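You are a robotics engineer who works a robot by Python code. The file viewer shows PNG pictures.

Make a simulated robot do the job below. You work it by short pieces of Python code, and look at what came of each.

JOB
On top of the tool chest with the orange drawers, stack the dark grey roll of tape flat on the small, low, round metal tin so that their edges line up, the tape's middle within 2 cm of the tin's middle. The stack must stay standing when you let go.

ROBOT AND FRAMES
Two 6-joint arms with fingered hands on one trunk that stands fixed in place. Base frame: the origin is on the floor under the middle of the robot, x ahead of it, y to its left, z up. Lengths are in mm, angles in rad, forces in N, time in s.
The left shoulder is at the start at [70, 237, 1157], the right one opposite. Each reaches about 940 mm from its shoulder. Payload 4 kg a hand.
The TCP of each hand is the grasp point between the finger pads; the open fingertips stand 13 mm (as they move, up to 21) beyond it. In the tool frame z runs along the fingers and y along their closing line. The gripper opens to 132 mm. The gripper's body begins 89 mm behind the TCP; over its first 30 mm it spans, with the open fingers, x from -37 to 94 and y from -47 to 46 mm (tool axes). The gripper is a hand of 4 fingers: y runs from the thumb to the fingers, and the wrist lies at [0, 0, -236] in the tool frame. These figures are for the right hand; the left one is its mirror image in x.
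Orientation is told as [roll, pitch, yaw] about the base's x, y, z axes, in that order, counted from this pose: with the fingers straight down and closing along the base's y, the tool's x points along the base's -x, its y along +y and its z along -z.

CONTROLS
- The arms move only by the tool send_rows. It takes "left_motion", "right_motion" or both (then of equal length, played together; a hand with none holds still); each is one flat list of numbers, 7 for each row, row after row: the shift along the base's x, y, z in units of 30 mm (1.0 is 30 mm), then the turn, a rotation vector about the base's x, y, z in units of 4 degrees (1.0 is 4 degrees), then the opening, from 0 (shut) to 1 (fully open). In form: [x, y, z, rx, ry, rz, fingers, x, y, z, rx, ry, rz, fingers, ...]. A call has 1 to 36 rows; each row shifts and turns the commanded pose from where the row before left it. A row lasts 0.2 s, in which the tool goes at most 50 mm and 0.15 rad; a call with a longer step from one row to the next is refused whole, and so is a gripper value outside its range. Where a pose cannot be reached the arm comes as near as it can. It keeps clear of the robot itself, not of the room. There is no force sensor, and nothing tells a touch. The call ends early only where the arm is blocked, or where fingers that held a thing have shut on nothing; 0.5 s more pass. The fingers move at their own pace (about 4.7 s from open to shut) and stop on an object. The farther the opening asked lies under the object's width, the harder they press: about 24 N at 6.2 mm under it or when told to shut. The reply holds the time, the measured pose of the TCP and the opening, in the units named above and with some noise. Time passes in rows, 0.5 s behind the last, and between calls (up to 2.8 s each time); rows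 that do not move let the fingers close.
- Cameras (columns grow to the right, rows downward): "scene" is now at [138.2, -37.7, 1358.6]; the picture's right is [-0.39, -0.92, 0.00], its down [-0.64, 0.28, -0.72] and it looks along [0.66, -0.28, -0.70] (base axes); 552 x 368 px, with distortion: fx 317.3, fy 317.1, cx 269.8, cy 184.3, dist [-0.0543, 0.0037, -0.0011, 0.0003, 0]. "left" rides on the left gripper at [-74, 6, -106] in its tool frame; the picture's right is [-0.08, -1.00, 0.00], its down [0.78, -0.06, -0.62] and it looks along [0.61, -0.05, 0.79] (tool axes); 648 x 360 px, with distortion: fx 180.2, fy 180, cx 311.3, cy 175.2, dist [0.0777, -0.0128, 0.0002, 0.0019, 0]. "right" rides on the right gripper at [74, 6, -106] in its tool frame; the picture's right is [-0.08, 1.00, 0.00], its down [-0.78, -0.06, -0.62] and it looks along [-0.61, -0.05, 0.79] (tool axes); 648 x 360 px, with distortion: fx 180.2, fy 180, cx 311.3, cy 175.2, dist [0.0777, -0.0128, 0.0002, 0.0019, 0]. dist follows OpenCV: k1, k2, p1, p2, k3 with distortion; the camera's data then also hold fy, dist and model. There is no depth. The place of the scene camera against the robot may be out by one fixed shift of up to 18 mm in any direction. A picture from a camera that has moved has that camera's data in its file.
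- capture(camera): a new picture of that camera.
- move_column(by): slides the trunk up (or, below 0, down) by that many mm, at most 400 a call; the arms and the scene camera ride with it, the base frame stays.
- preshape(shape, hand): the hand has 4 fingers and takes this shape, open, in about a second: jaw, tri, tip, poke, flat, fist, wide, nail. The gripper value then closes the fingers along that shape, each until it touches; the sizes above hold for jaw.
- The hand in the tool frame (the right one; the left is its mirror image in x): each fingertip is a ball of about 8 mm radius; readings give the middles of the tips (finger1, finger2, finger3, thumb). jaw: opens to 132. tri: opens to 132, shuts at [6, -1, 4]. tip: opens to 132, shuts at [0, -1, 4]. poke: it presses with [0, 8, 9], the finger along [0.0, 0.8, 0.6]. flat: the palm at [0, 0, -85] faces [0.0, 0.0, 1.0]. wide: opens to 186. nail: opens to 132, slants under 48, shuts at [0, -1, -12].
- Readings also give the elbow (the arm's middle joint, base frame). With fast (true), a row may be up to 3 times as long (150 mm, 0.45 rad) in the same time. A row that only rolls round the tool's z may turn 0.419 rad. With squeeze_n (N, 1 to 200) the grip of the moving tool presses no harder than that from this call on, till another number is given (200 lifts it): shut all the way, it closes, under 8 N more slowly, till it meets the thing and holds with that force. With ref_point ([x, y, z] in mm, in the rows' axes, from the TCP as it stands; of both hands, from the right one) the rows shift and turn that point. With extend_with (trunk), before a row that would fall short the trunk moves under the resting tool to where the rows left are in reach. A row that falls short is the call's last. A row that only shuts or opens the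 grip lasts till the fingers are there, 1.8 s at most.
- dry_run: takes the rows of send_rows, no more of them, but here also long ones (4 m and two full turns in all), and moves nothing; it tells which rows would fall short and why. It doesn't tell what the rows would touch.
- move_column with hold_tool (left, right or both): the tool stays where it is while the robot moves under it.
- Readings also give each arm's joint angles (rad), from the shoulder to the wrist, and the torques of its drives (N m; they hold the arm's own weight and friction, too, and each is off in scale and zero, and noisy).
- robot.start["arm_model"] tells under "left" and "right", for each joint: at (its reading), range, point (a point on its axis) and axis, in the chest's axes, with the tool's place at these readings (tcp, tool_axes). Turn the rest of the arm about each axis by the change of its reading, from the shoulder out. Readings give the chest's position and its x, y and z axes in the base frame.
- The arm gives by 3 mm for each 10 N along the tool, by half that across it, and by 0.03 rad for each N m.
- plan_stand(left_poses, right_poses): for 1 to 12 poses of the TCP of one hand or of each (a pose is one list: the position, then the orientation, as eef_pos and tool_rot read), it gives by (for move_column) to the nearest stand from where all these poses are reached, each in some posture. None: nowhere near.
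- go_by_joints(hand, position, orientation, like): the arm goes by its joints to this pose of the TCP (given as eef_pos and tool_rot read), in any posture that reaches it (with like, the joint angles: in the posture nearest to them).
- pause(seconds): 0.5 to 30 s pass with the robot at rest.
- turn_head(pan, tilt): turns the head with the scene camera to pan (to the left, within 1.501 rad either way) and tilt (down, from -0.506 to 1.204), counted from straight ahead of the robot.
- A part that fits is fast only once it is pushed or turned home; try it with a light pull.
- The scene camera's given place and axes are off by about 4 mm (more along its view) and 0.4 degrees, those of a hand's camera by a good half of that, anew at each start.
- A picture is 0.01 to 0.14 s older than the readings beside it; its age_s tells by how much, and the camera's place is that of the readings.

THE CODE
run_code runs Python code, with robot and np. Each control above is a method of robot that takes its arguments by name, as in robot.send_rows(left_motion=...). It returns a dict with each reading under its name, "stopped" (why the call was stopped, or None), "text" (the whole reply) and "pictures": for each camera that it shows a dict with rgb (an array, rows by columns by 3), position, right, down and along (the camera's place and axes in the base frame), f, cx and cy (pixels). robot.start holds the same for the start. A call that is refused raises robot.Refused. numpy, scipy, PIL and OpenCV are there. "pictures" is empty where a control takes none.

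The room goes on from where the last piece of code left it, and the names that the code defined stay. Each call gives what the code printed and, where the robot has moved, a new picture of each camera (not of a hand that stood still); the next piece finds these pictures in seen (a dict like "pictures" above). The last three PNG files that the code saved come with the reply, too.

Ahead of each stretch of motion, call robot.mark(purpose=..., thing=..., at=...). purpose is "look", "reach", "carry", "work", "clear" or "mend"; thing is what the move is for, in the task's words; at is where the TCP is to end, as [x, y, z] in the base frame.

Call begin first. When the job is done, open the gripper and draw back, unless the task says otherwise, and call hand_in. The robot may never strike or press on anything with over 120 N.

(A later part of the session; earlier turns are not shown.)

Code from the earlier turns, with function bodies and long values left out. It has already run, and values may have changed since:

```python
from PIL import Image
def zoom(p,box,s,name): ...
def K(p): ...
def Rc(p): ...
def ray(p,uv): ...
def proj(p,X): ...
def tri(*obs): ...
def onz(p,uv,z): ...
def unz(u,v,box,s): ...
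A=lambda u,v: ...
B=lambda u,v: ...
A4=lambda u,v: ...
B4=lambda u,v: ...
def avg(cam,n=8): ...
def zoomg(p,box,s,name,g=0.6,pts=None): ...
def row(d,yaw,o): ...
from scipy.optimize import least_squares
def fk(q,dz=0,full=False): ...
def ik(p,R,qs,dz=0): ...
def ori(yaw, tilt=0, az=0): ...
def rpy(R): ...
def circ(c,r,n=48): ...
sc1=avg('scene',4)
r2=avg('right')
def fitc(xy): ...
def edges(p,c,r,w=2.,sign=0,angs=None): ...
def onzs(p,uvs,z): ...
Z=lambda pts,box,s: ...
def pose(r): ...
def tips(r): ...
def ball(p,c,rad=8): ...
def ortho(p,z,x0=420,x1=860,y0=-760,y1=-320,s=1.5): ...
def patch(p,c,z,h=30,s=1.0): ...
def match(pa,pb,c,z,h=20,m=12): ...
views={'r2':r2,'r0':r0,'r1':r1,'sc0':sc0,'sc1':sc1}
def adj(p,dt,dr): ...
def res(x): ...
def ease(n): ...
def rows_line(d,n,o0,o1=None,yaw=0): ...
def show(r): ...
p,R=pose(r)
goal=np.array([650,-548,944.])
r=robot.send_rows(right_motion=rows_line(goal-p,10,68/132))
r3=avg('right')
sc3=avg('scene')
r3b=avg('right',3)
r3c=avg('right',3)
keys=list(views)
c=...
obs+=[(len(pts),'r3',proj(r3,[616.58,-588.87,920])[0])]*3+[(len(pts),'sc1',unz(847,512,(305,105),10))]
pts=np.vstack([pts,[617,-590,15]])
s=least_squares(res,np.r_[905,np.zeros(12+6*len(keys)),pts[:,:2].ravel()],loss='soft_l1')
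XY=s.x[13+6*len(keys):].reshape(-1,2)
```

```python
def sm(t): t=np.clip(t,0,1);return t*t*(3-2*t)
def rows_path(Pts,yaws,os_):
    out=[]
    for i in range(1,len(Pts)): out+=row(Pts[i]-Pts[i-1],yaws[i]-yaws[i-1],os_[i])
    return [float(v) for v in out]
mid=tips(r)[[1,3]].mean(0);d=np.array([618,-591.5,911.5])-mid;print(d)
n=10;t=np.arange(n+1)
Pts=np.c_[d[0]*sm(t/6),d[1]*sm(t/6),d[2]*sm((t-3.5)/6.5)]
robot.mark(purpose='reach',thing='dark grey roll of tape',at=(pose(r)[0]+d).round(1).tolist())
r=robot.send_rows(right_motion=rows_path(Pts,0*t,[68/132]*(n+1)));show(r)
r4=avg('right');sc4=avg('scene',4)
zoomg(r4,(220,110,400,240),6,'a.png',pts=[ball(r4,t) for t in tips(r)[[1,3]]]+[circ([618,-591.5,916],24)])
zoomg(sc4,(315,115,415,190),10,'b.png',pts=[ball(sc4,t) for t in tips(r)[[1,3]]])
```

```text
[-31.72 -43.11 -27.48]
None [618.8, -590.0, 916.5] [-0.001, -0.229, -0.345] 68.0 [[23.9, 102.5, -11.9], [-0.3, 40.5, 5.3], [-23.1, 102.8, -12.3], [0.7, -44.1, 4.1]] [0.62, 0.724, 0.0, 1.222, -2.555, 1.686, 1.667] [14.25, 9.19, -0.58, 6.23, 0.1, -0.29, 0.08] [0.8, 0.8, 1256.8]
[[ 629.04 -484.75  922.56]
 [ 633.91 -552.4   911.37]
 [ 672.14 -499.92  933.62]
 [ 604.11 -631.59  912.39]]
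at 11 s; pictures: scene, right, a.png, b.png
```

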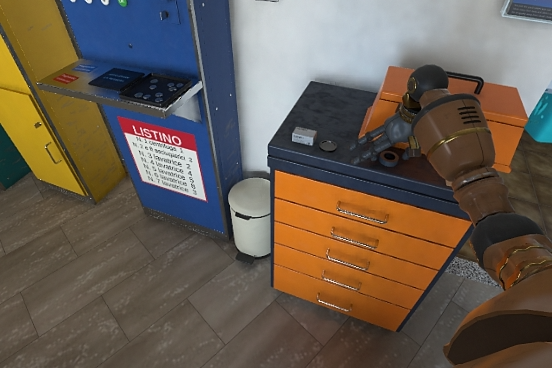

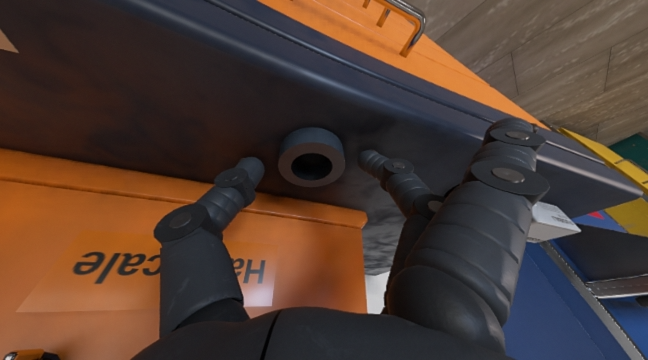

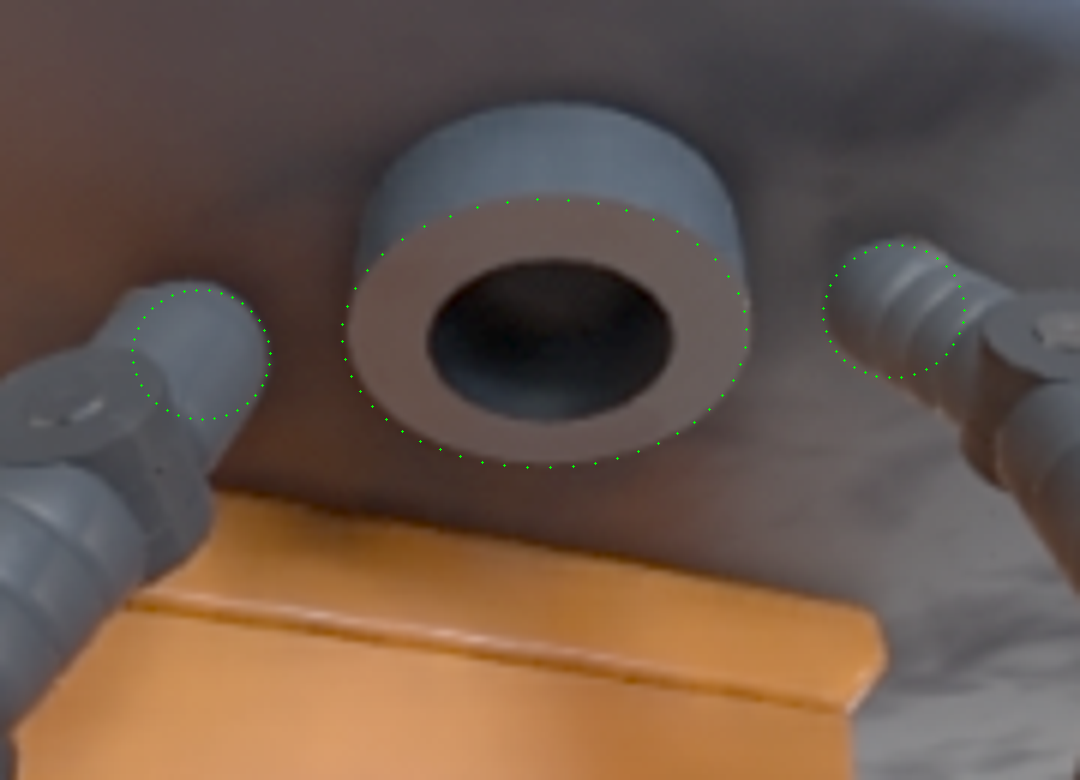

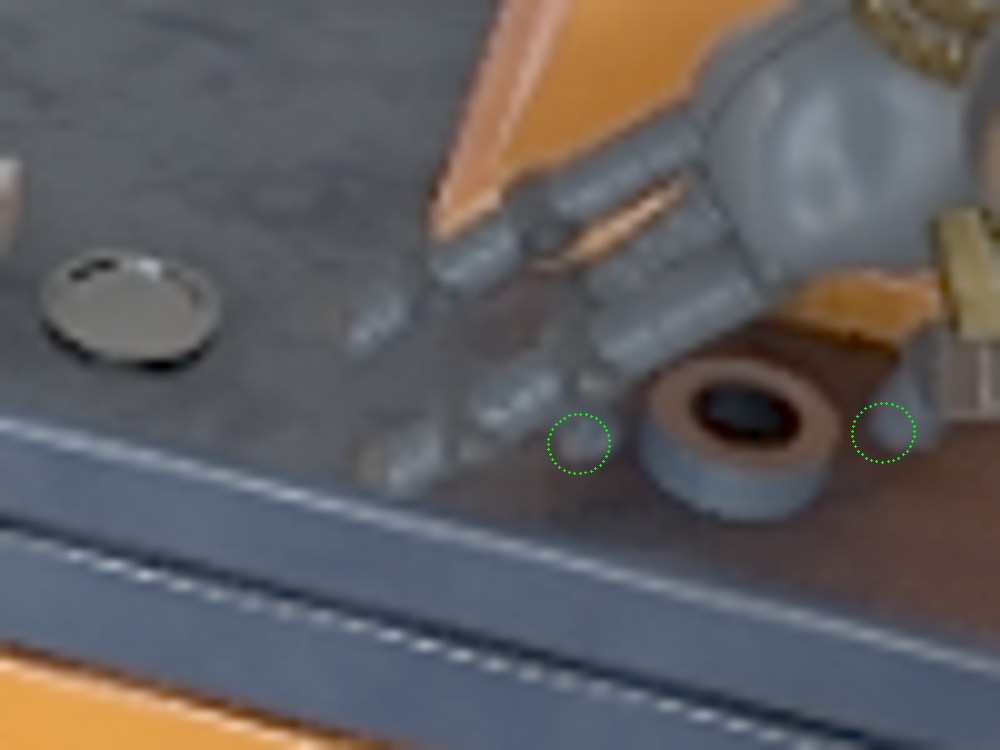

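```python
H={}
for nm,p_,c_ in(('r3',r3,[618.65,-591.75,916]),('r4',r4,[618,-591,916])):
    H[nm]=(edges(p_,c_,14.8,2,1),edges(p_,c_,24,2,0))
for z in(912,914,916,918,920):
    print(z,[ (fitc(onzs(p_,H[nm][0],z))[0],fitc(onzs(p_,H[nm][1],z))[0][2].round(2)) for nm,p_ in(('r3',r3),('r4',r4))])
p,R=pose(r);print(R.T@(r4['position']-p),r4['position']-r3['position'])
print([robot.capture(camera='right').get('right_eef_pos') for i in range(3)])
```

```text
912 [(array([ 620.71, -594.61,   15.29]), np.float64(24.81)), (array([ 621.55, -592.26,   15.37]), np.float64(24.94))]
914 [(array([ 619.68, -593.17,   15.03]), np.float64(24.39)), (array([ 619.47, -591.36,   15.03]), np.float64(24.39))]
916 [(array([ 618.64, -591.73,   14.77]), np.float64(23.96)), (array([ 617.38, -590.47,   14.69]), np.float64(23.83))]
918 [(array([ 617.61, -590.28,   14.51]), np.float64(23.54)), (array([ 615.29, -589.58,   14.34]), np.float64(23.27))]
920 [(array([ 616.57, -588.84,   14.25]), np.float64(23.12)), (array([ 613.21, -588.69,   14.  ]), np.float64(22.72))]
[  76.16    4.73 -105.03] [-31.7 -42.5 -28. ]
[None, None, None]
at 11 s; pictures: none, as the robot has not moved
```

```python
robot.mark(purpose='reach',thing='dark grey roll of tape',at=[618.8,-590,914])
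r=robot.send_rows(right_motion=row([0.3,0,-2.5],0,60/132)+row([0,0,0],0,0),squeeze_n=10);show(r)
r5=avg('right',4);rg=r
zoomg(r5,(220,110,400,240),6,'a.png',pts=[ball(r5,t) for t in tips(r)[[1,3]]]+[circ([619,-591.1,914.5],24.25)])
```

```text
None [618.1, -589.7, 915.9] [-0.001, -0.229, -0.345] 41.3 [[23.3, 93.6, -3.8], [-0.1, 28.3, 5.1], [-23.0, 90.9, -2.9], [-0.4, -31.2, 3.3]] [0.616, 0.723, 0.0, 1.222, -2.557, 1.684, 1.667] [13.85, 8.91, -0.06, 5.76, 0.23, -0.2, 0.17] [0.7, 0.8, 1256.8]
[[ 627.61 -493.65  914.22]
 [ 628.86 -563.5   910.93]
 [ 669.32 -511.51  923.86]
 [ 608.61 -619.45  912.81]]
at 13 s; pictures: scene, right, a.png
```

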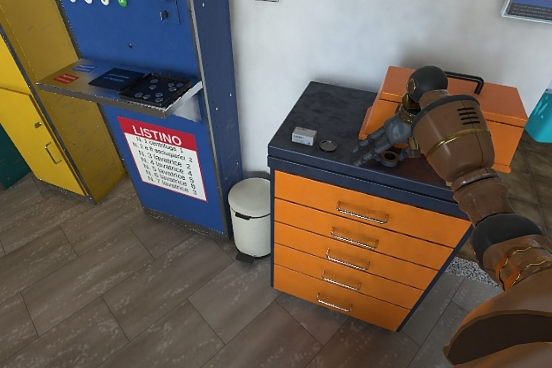

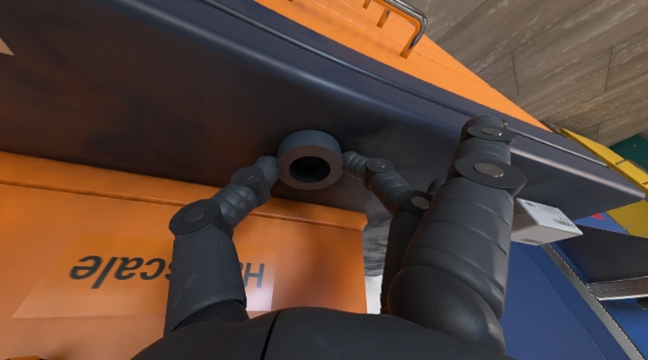

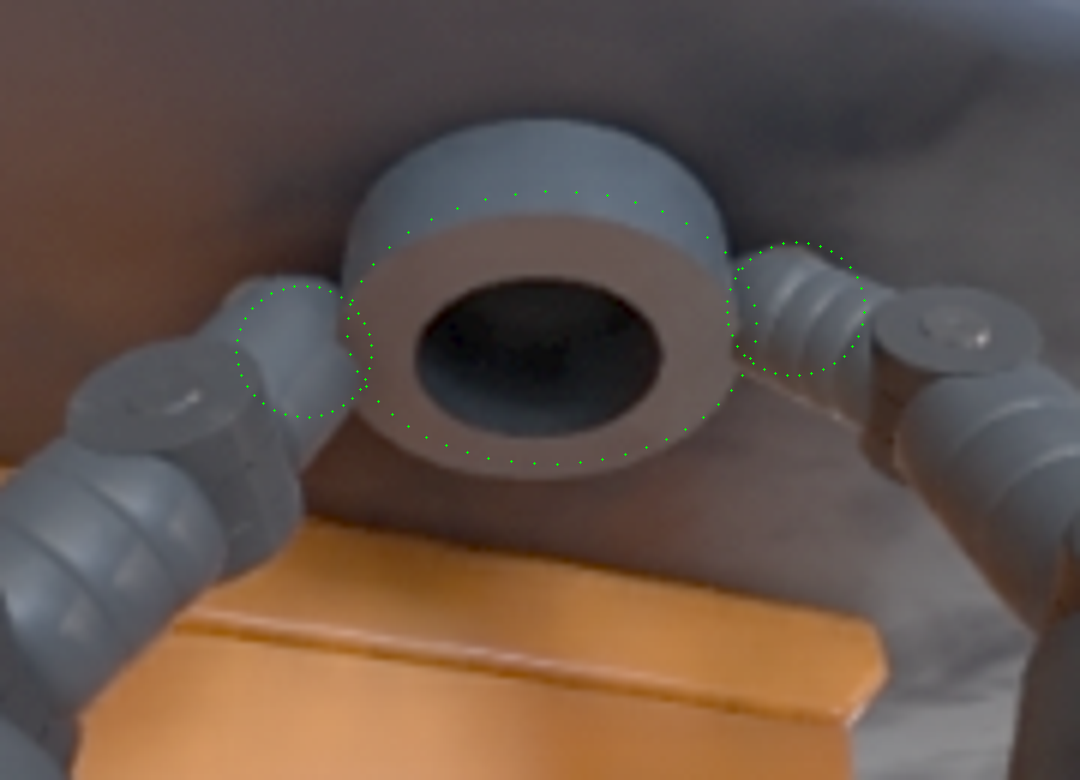

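```python
p,R=pose(r);goal=np.array([730.5,-471.5,944]);d=goal-p
n=15;t=np.arange(n+1);h=sm((t-2)/13)
Pts=np.c_[d[0]*h,d[1]*h,38*sm(t/6)+(d[2]-38)*sm((t-9)/6)]
rows=rows_path(Pts,40*h,[0]*(n+1))
dr=robot.dry_run(right_motion=rows);print(dr['text'])
if 'would fall short' not in dr['text']:
    robot.mark(purpose='carry',thing='dark grey roll of tape',at=goal.tolist())
    r=robot.send_rows(right_motion=rows);show(r)
    r6=avg('right');sc6=avg('scene')
    zoomg(r6,(230,85,390,215),6,'a.png',pts=[circ([732.5,-472.4,907],24.5)])
    zoomg(sc6,(280,105,380,180),10,'b.png')
```

```text
every row is in reach
right fingertips at the last pose, as now bent (base frame): [[676.0, -392.0, 941.0], [721.0, -445.0, 938.0], [719.0, -378.0, 951.0], [741.0, -500.0, 940.0]]
None [730.5, -471.1, 942.8] [-0.003, -0.227, 0.347] 41.3 [[23.9, 78.9, 3.9], [-0.1, 28.3, 5.1], [-22.7, 79.2, 4.7], [-0.4, -31.2, 3.3]] [0.986, 0.428, 0.0, 0.846, -2.765, 1.681, 0.958] [19.16, 4.93, -0.22, 7.05, 0.24, -0.21, 0.17] [0.8, 0.7, 1256.8]
[[ 682.65 -404.52  933.39]
 [ 722.07 -444.07  937.77]
 [ 725.42 -388.73  943.1 ]
 [ 742.16 -500.07  939.77]]
at 16 s; pictures: scene, right, a.png, b.png
```

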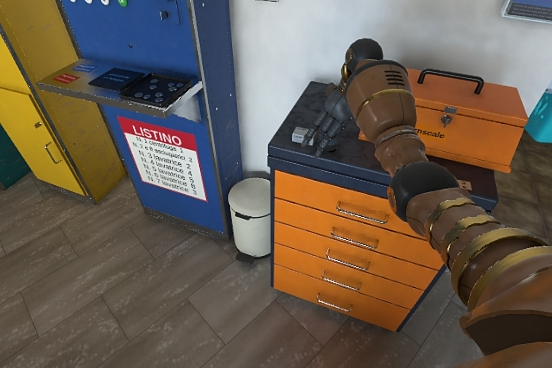

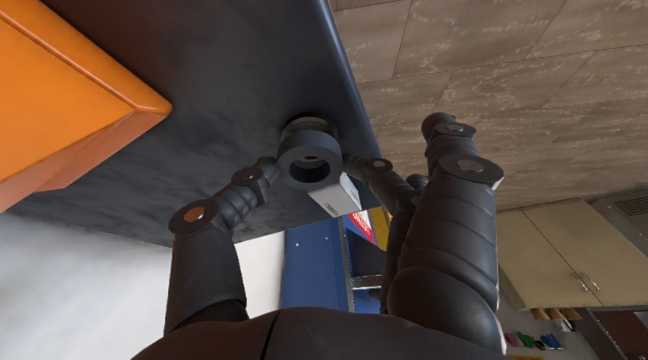

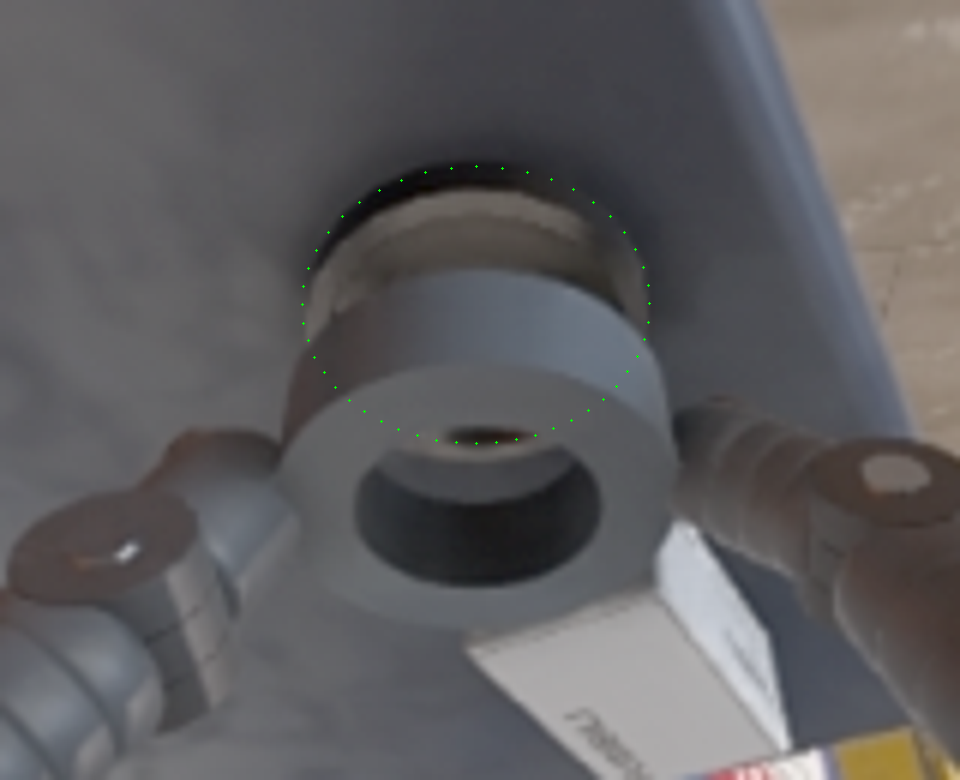

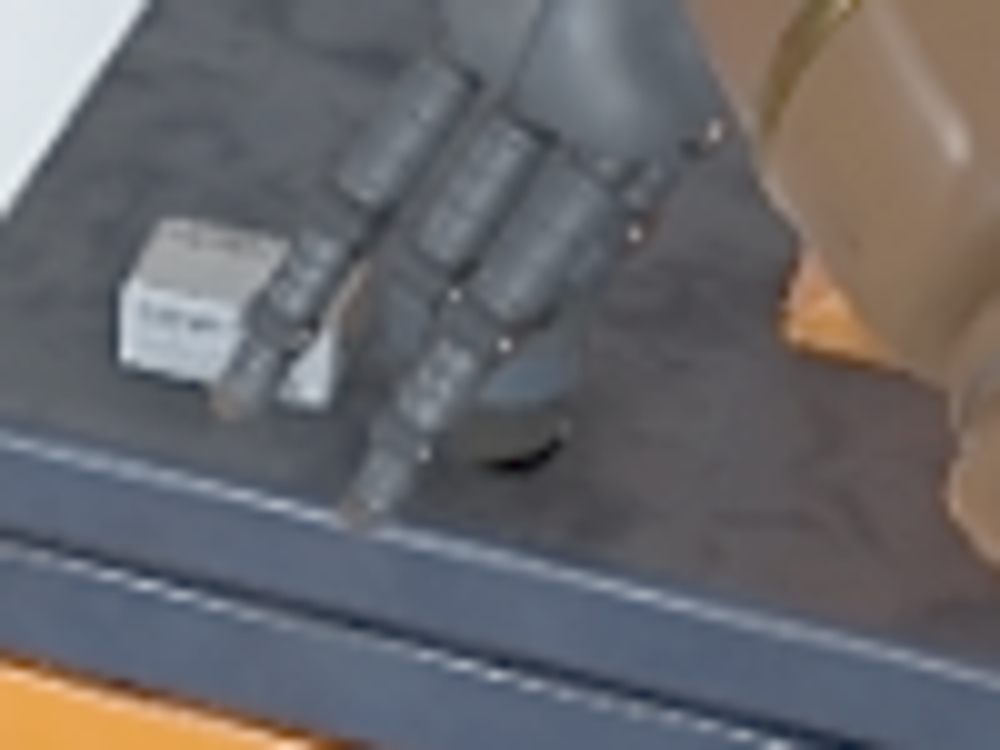

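```python
print(r4['position'],r5['position'],r6['position'])
b6=(230,85)
c6=onz(r6,unz(479,508,b6,6),944);c5=onz(r5,unz(540,357,(220,110),6),916)
h5=edges(r5,c5,14.6,2,1)
print('r5',fitc(onzs(r5,h5,916)))
# same pixels in r6 if the tape did not move in the hand
cc=fitc(onzs(r6,h5,944))[0];print('r5 px in r6',cc)
a0=np.radians(20)
h6=edges(r6,[*cc[:2],944],cc[2],2,1,angs=a0+np.radians(np.linspace(-115,115,40)));print('r6',fitc(onzs(r6,h6,944)))
tp=Z([(475,187),(305,320),(651,312),(478,459),(350,229),(590,218)],b6,6)
ct=fitc(onzs(r6,tp,907))[0];print(ct)
e1=edges(r6,[*ct[:2],907],ct[2],1.8,-1,angs=a0+np.radians(np.r_[np.linspace(95,265,36),np.linspace(-18,18,9)]));print(fitc(onzs(r6,e1,907)),len(e1))
e2=edges(r2,[730.76,-472.87,910],24.46,2.2,-1)
for zt in(903,905,907,909,911,913):
    print(zt,fitc(onzs(r6,e1,zt))[0],fitc(onzs(r2,e2,zt))[0])
for zt in(941,943,945,947,949): print(zt,fitc(onzs(r6,h6,zt))[0])
ct=fitc(onzs(r6,e1,907))[0];cc=fitc(onzs(r6,h6,944))[0];k=23.96/14.77
zoomg(r6,(265,100,355,200),10,'a.png',g=.5,pts=[circ([*ct[:2],907],ct[2]),circ([*ct[:2],901],ct[2])[14:40],circ([*cc[:2],944],cc[2]*k),circ([*cc[:2],928.8],cc[2]*k)[14:40]])
c2=fitc(onzs(r2,e2,907))[0]
zoomg(r2,(350,135,410,180),16,'b.png',g=.5,pts=[circ([*c2[:2],907],c2[2]),circ([*c2[:2],901],c2[2])[12:38]])
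```

```text
[ 528.2 -552.3 1001.5] [ 529.2 -552.6 1000.4] [ 635.8 -499.5 1028.5]
r5 (array([ 619.56, -593.21,   14.9 ]), np.float64(0.07184981577788285))
r5 px in r6 [ 731.28 -472.84   14.91]
r6 (array([ 731.34, -472.93,   14.91]), np.float64(0.08564435837206386))
[ 735.55 -471.28   24.91]
(array([ 735.88, -471.2 ,   24.77]), np.float64(0.12603090266496508)) 44
903 [ 739.18 -470.27   25.58] [ 739.19 -472.17   25.09]
905 [ 737.53 -470.73   25.18] [ 736.81 -472.35   24.81]
907 [ 735.88 -471.2    24.77] [ 734.44 -472.53   24.52]
909 [ 734.24 -471.66   24.36] [ 732.07 -472.7    24.24]
911 [ 732.59 -472.13   23.95] [ 729.69 -472.88   23.96]
913 [ 730.94 -472.59   23.55] [ 727.32 -473.05   23.67]
941 [ 734.73 -471.99   15.44]
943 [ 732.47 -472.62   15.09]
945 [ 730.21 -473.24   14.73]
947 [ 727.95 -473.87   14.38]
949 [ 725.68 -474.5    14.03]
at 16 s; pictures: a.png, b.png
```

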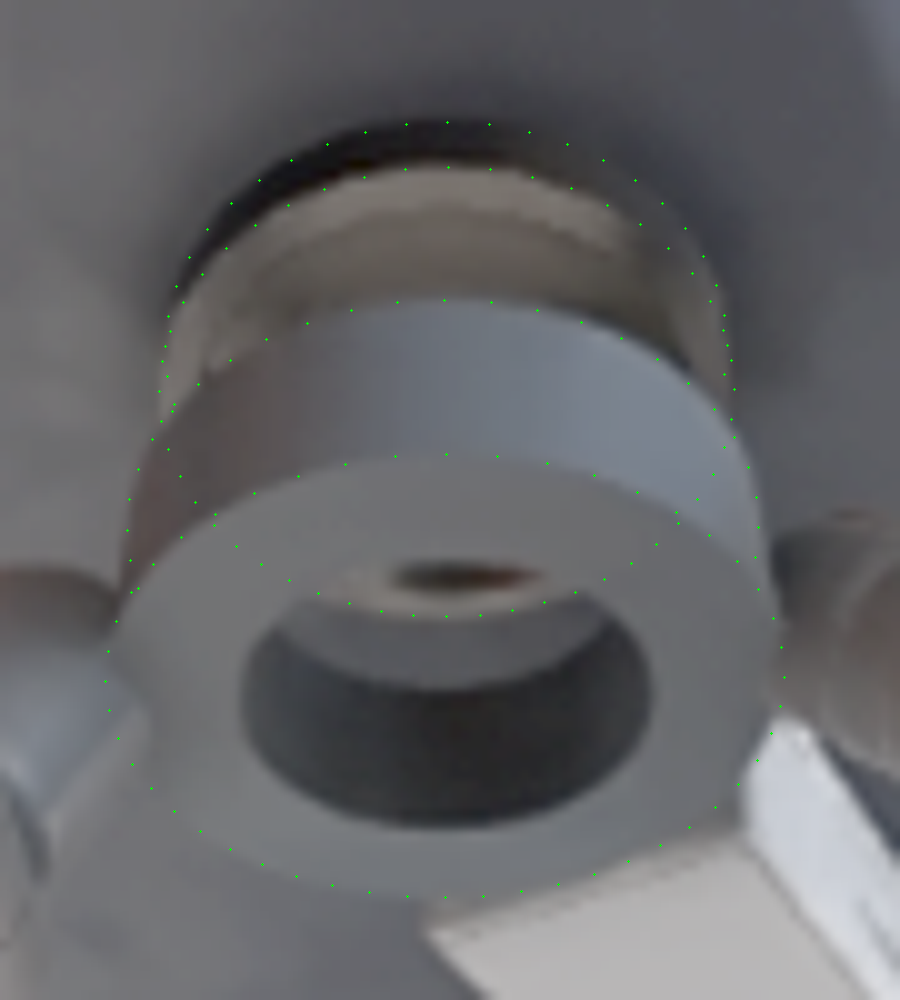

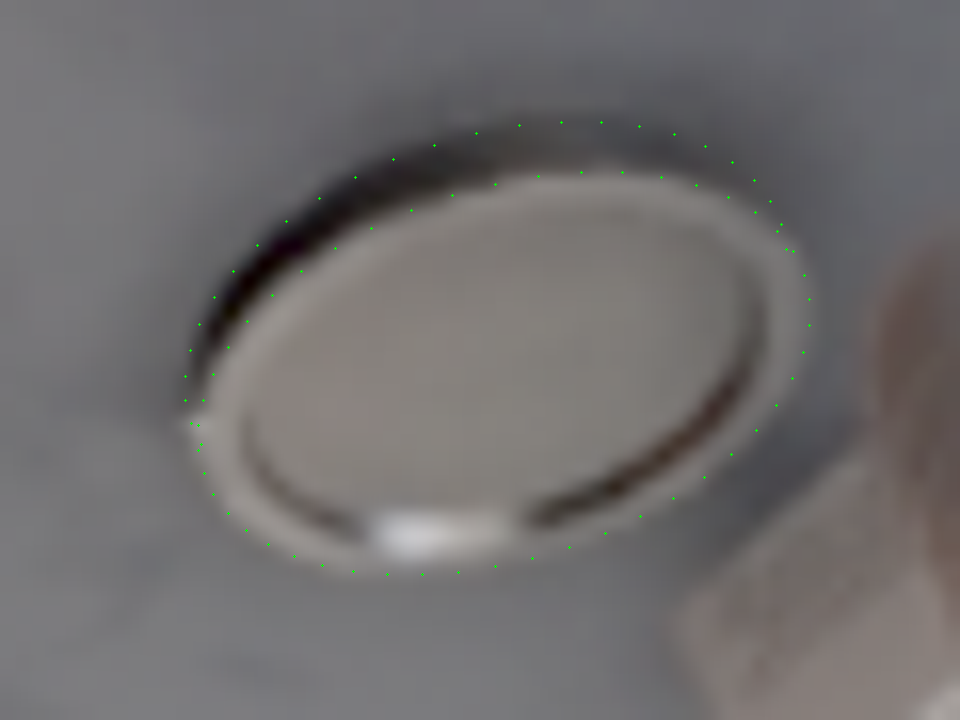

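```python
d=np.array([5.1,1.9,-22.6]);n=7;t=np.arange(n+1)
Pts=np.c_[d[0]*sm(t/4),d[1]*sm(t/4),d[2]*sm(t/7)]
robot.mark(purpose='carry',thing='dark grey roll of tape',at=(pose(r)[0]+d).round(1).tolist())
r=robot.send_rows(right_motion=rows_path(Pts,0*t,[0]*(n+1)));show(r)
r7=avg('right');sc7=avg('scene');print(r7['position']-r6['position'])
zt=944+r7['position'][2]-r6['position'][2]
cc=fitc(onzs(r7,h6,zt))[0];h7=edges(r7,[*cc[:2],zt],cc[2],2,1,angs=a0+np.radians(np.linspace(-115,115,40)));print(zt,cc,fitc(onzs(r7,h7,zt)))
zoomg(r7,(265,105,355,200),10,'a.png',g=.5)
zoomg(r7,(265,105,355,200),10,'c.png',g=.5,pts=[circ([*ct[:2],907],ct[2])[14:40],circ([*ct[:2],901],ct[2])[14:40],circ([*cc[:2],zt],cc[2]*k)])
zoomg(sc7,(280,105,380,180),10,'b.png')
```

```text
None [735.6, -468.4, 922.5] [-0.003, -0.229, 0.347] 41.5 [[23.9, 78.9, 3.9], [-0.1, 28.3, 5.1], [-22.7, 79.2, 4.7], [-0.4, -31.2, 3.3]] [0.998, 0.412, 0.0, 0.766, -2.78, 1.613, 0.941] [17.31, 4.88, -0.42, 5.98, 0.0, -0.1, 0.1] [0.1, 1.3, 1256.9]
[[ 687.77 -401.81  913.05]
 [ 727.18 -441.37  917.47]
 [ 730.51 -386.03  922.84]
 [ 747.26 -497.37  919.47]]
[  5.9   1.5 -20.6]
923.3999999999999 [ 737.59 -471.38   14.94] (array([ 738.37, -471.37,   15.05]), np.float64(0.06247036843110099))
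at 18 s; pictures: scene, right, a.png, c.png, b.png
```

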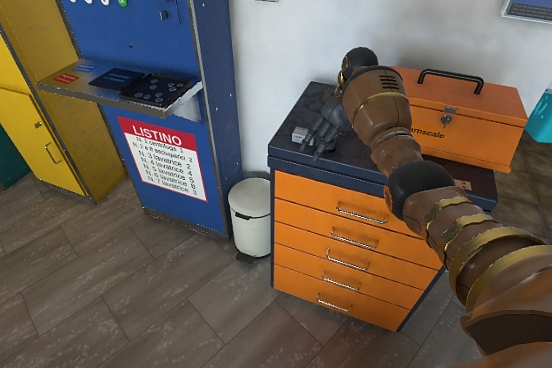

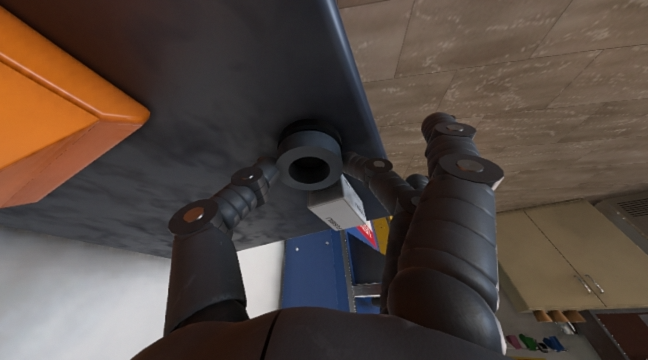

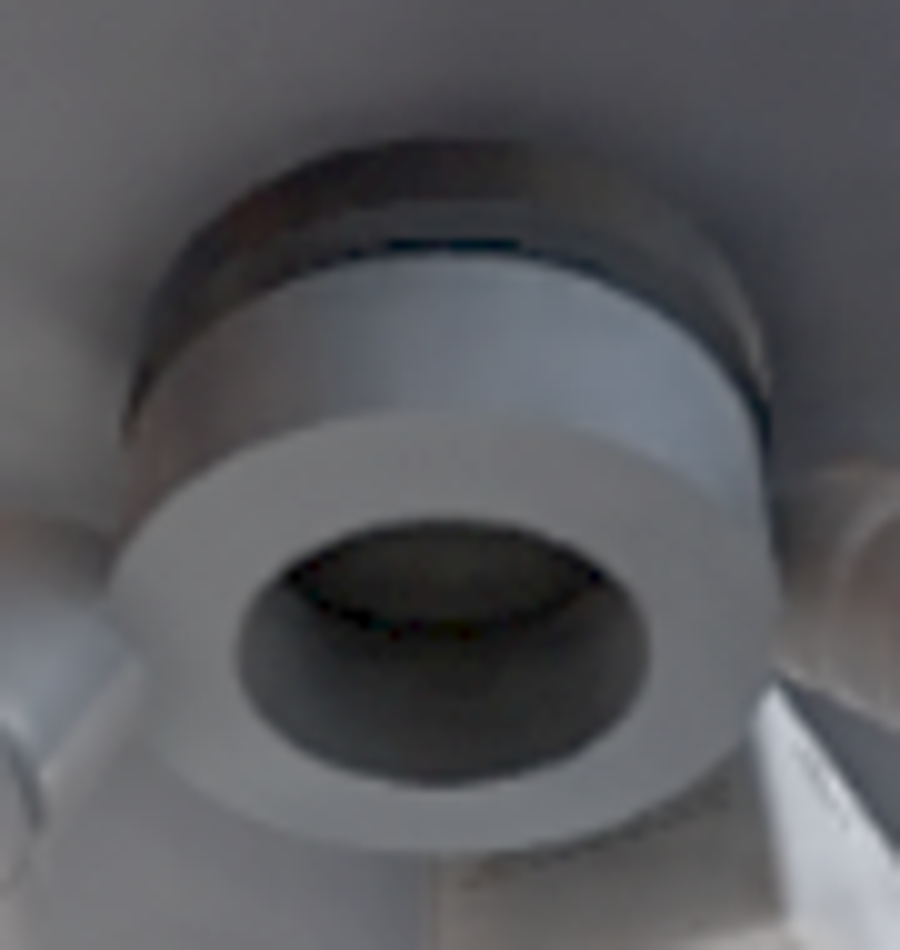

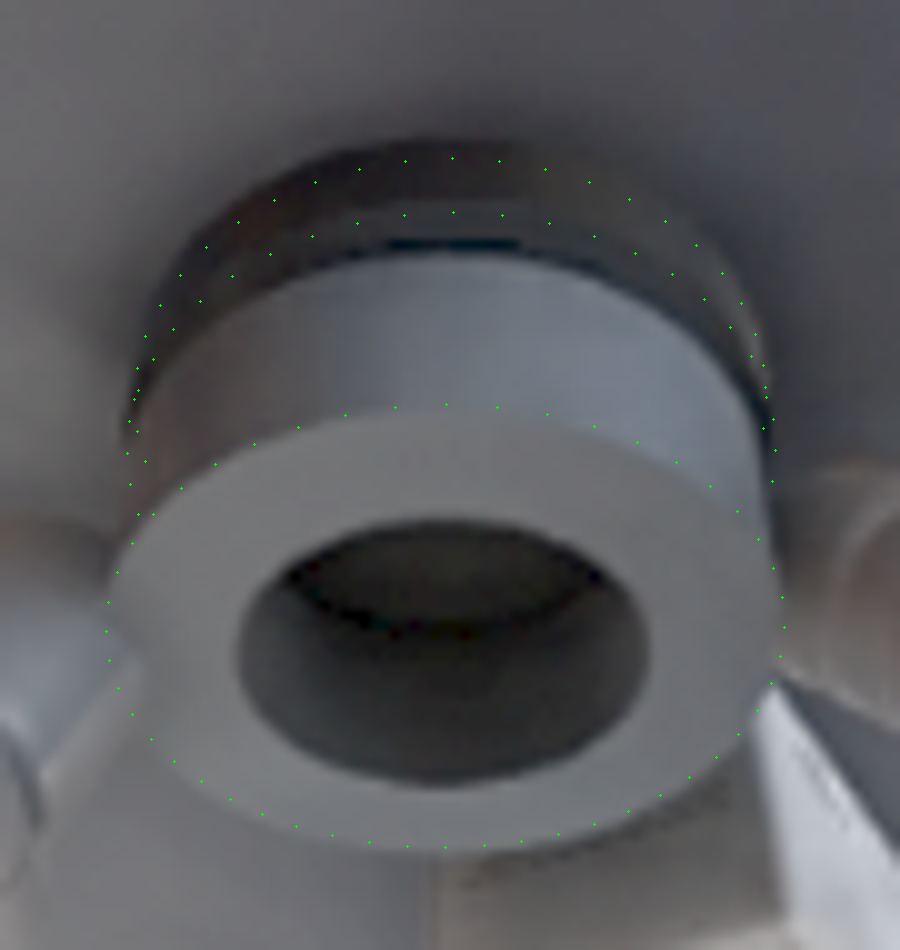

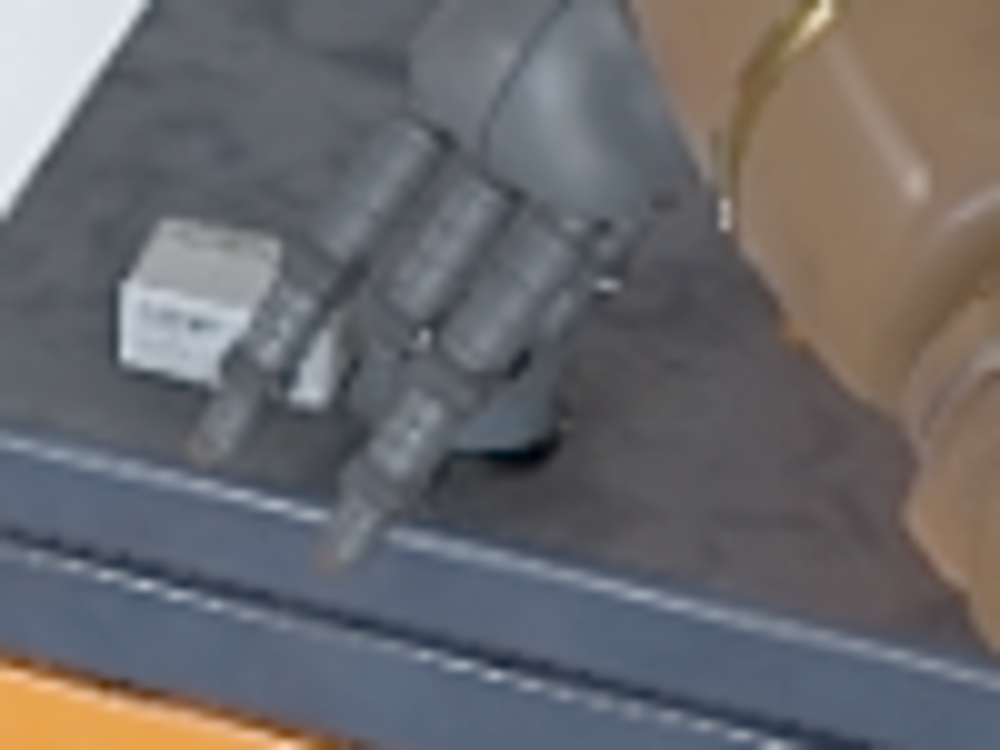

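```python
p,R=pose(r);goal=np.array([668,-480,1015.]);d=goal-p-[0,0,1.2]
n=11;t=np.arange(n+1);h=sm((t-3.5)/7.5)
Pts=np.c_[d[0]*h,d[1]*h,d[2]*sm(t/10)]
rows=[float(v) for v in row([0,0,0],0,66/132)+row([0,0,1.2],0,70/132)]+rows_path(Pts,0*t,np.linspace(70/132,1,n+1))
dr=robot.dry_run(right_motion=rows);print(dr['text'])
if 'would fall short' not in dr['text']:
    robot.mark(purpose='clear',thing='dark grey roll of tape',at=goal.tolist())
    r=robot.send_rows(right_motion=rows[:7]);show(r)
    if r['right_opening']>58:
        r=robot.send_rows(right_motion=rows[7:]);show(r)
    r8=avg('right');sc8=avg('scene')
    u,v=proj(r8,[736,-471,915])[0].astype(int)
    zoomg(r8,(u-50,v-40,u+50,v+50),10,'a.png',g=.5);zoomg(sc8,(280,105,380,180),10,'b.png')
```

```text
every row is in reach
right fingertips at the last pose, as now bent (base frame): [[620.0, -415.0, 1003.0], [659.0, -454.0, 1008.0], [662.0, -399.0, 1014.0], [679.0, -510.0, 1010.0]]
None [735.9, -470.3, 919.5] [-0.003, -0.227, 0.347] 65.4 [[23.1, 99.7, -8.9], [0.2, 40.2, 4.8], [-22.3, 103.3, -11.8], [-0.3, -41.7, 3.4]] [0.997, 0.412, 0.0, 0.764, -2.782, 1.609, 0.941] [19.32, 4.07, -0.13, 7.23, 0.3, -0.09, 0.12] [0.8, 0.8, 1256.8]
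[[ 679.   -384.83  922.68]
 [ 723.09 -432.2   914.66]
 [ 718.76 -366.61  935.71]
 [ 751.05 -509.17  916.38]]
None [668.1, -480.5, 1012.1] [-0.003, -0.229, 0.347] 132.0 [[23.4, 103.3, -12.0], [0.1, 73.6, 4.8], [-22.5, 100.9, -10.6], [-0.2, -75.1, 4.2]] [0.864, 0.552, 0.0, 1.237, -2.601, 1.939, 1.075] [16.81, 6.11, -0.37, 6.14, 0.31, -0.12, 0.08] [0.8, 0.8, 1256.8]
[[ 609.03 -391.98 1018.17]
 [ 644.06 -410.95 1007.19]
 [ 652.18 -378.93 1027.24]
 [ 694.68 -550.76 1008.27]]
at 22 s; pictures: scene, right, a.png, b.png
```

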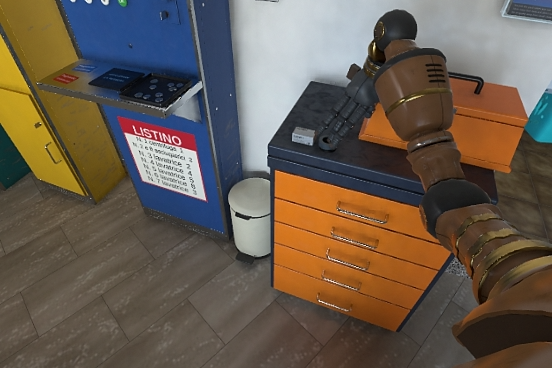

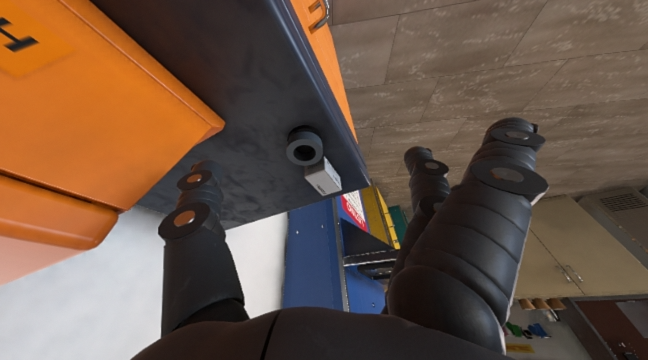

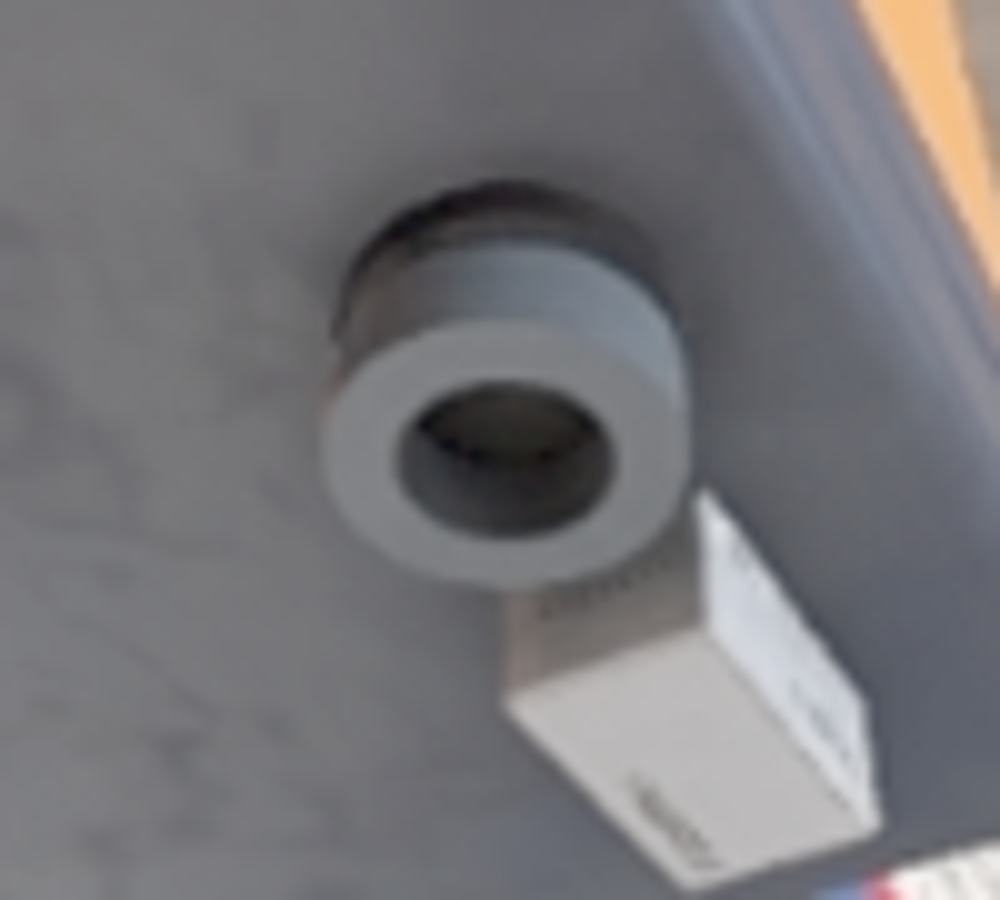

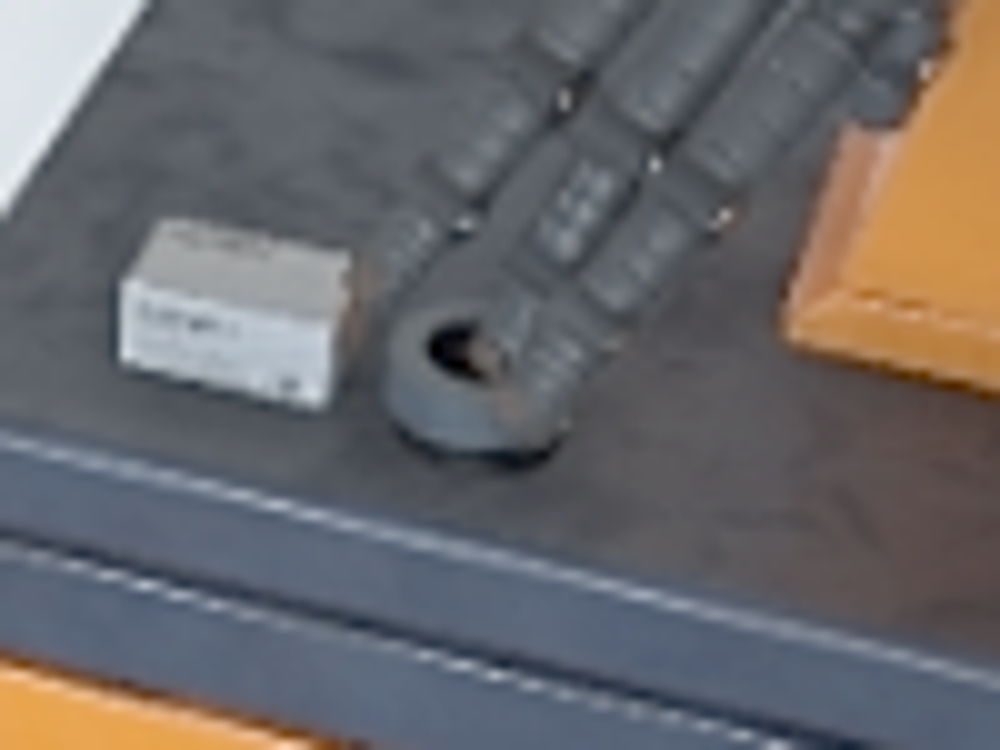

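```python
b8=(u-50,v-40);r9=avg('right')
for p_ in(r8,r9):
    c=onz(p_,unz(506,459,b8,10),922.2);h8=edges(p_,c,14.7,2.5,1);c8=fitc(onzs(p_,h8,922.2));print('tape',c8)
o8=edges(r9,[*c8[0][:2],922.2],23.8,2,-1)
def f(x):
    n_=np.array([x[2],x[3],1]);n_=n_/np.linalg.norm(n_);C=np.array([x[0],x[1],922.2]);e=[]
    for E,rad in((h8,x[4]),(o8,x[5])):
        for uv in E:
            o,d=ray(r9,tuple(uv));e.append(np.linalg.norm(o+d*((C-o)@n_)/(d@n_)-C)-rad)
    return e
x=least_squares(f,[*c8[0][:2],0,0,14.7,23.8],loss='soft_l1',f_scale=.2).x;print(x,'tilt deg',np.degrees(np.hypot(x[2],x[3])))
tb=onzs(r9,Z([(510,178),(400,211),(352,268),(334,325),(600,203),(650,245)],b8,10),901)
tc=least_squares(lambda c:np.linalg.norm(tb-c,axis=1)-24.7,[735,-471]).x;print('tin',tc,'offset',np.linalg.norm(tc-x[:2]))
Image.fromarray(np.hstack([sc1['rgb'][40:240,250:552],sc8['rgb'][40:240,250:552]])).resize((1208,400),Image.BICUBIC).save('b.png')
zoomg(r9,(u-50,v-40,u+50,v+50),10,'a.png',g=.5,pts=[circ([*tc,901],24.7)[14:40],circ([*tc,907],24.7)[14:40],circ([*x[:2],922.2],x[5]),circ([*x[:2],907],x[5])[14:40]])
```

```text
tape (array([ 739.53, -470.06,   14.9 ]), np.float64(0.08416112156857203))
tape (array([ 739.54, -470.08,   14.91]), np.float64(0.1004027190831911))
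[ 739.53 -470.05    0.      0.     14.94   24.58] tilt deg 0.22529512214260689
tin [ 734.97 -470.52] offset 4.59205534595437
at 22 s; pictures: b.png, a.png
```

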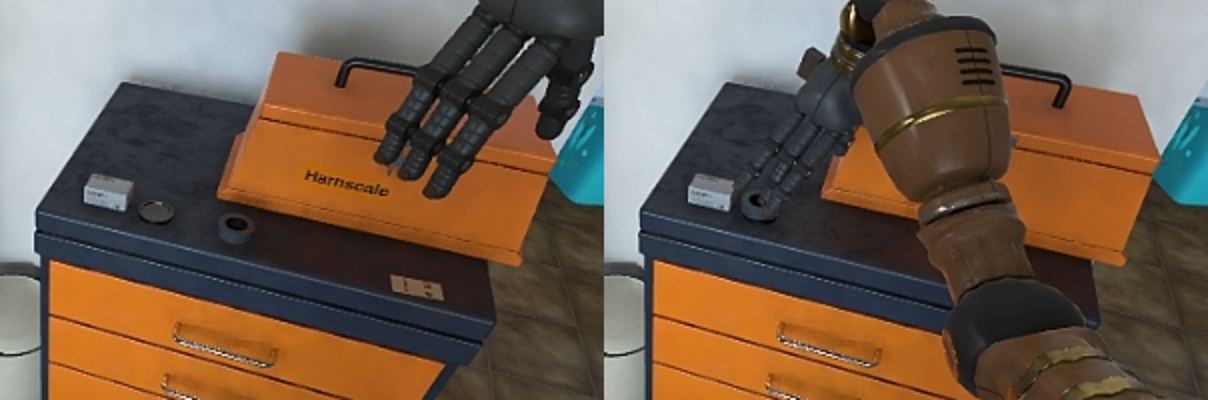

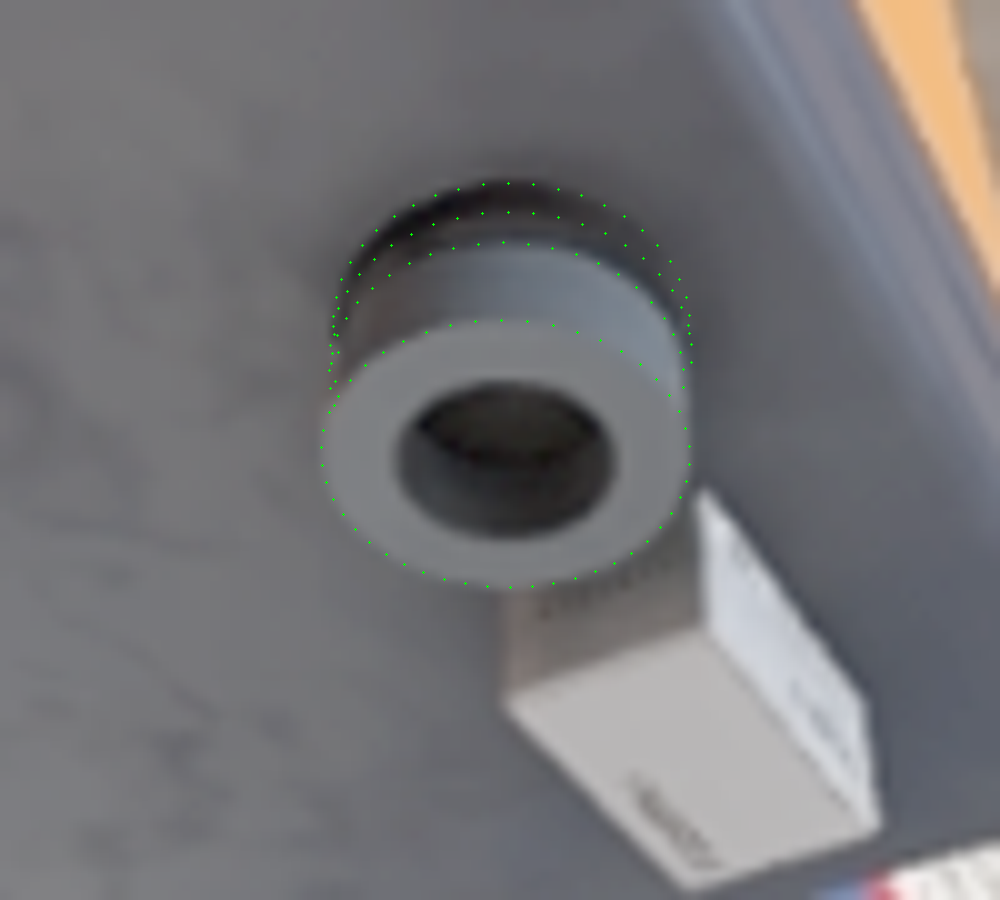

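Request:
hand_in()

```text
Handed in.
```

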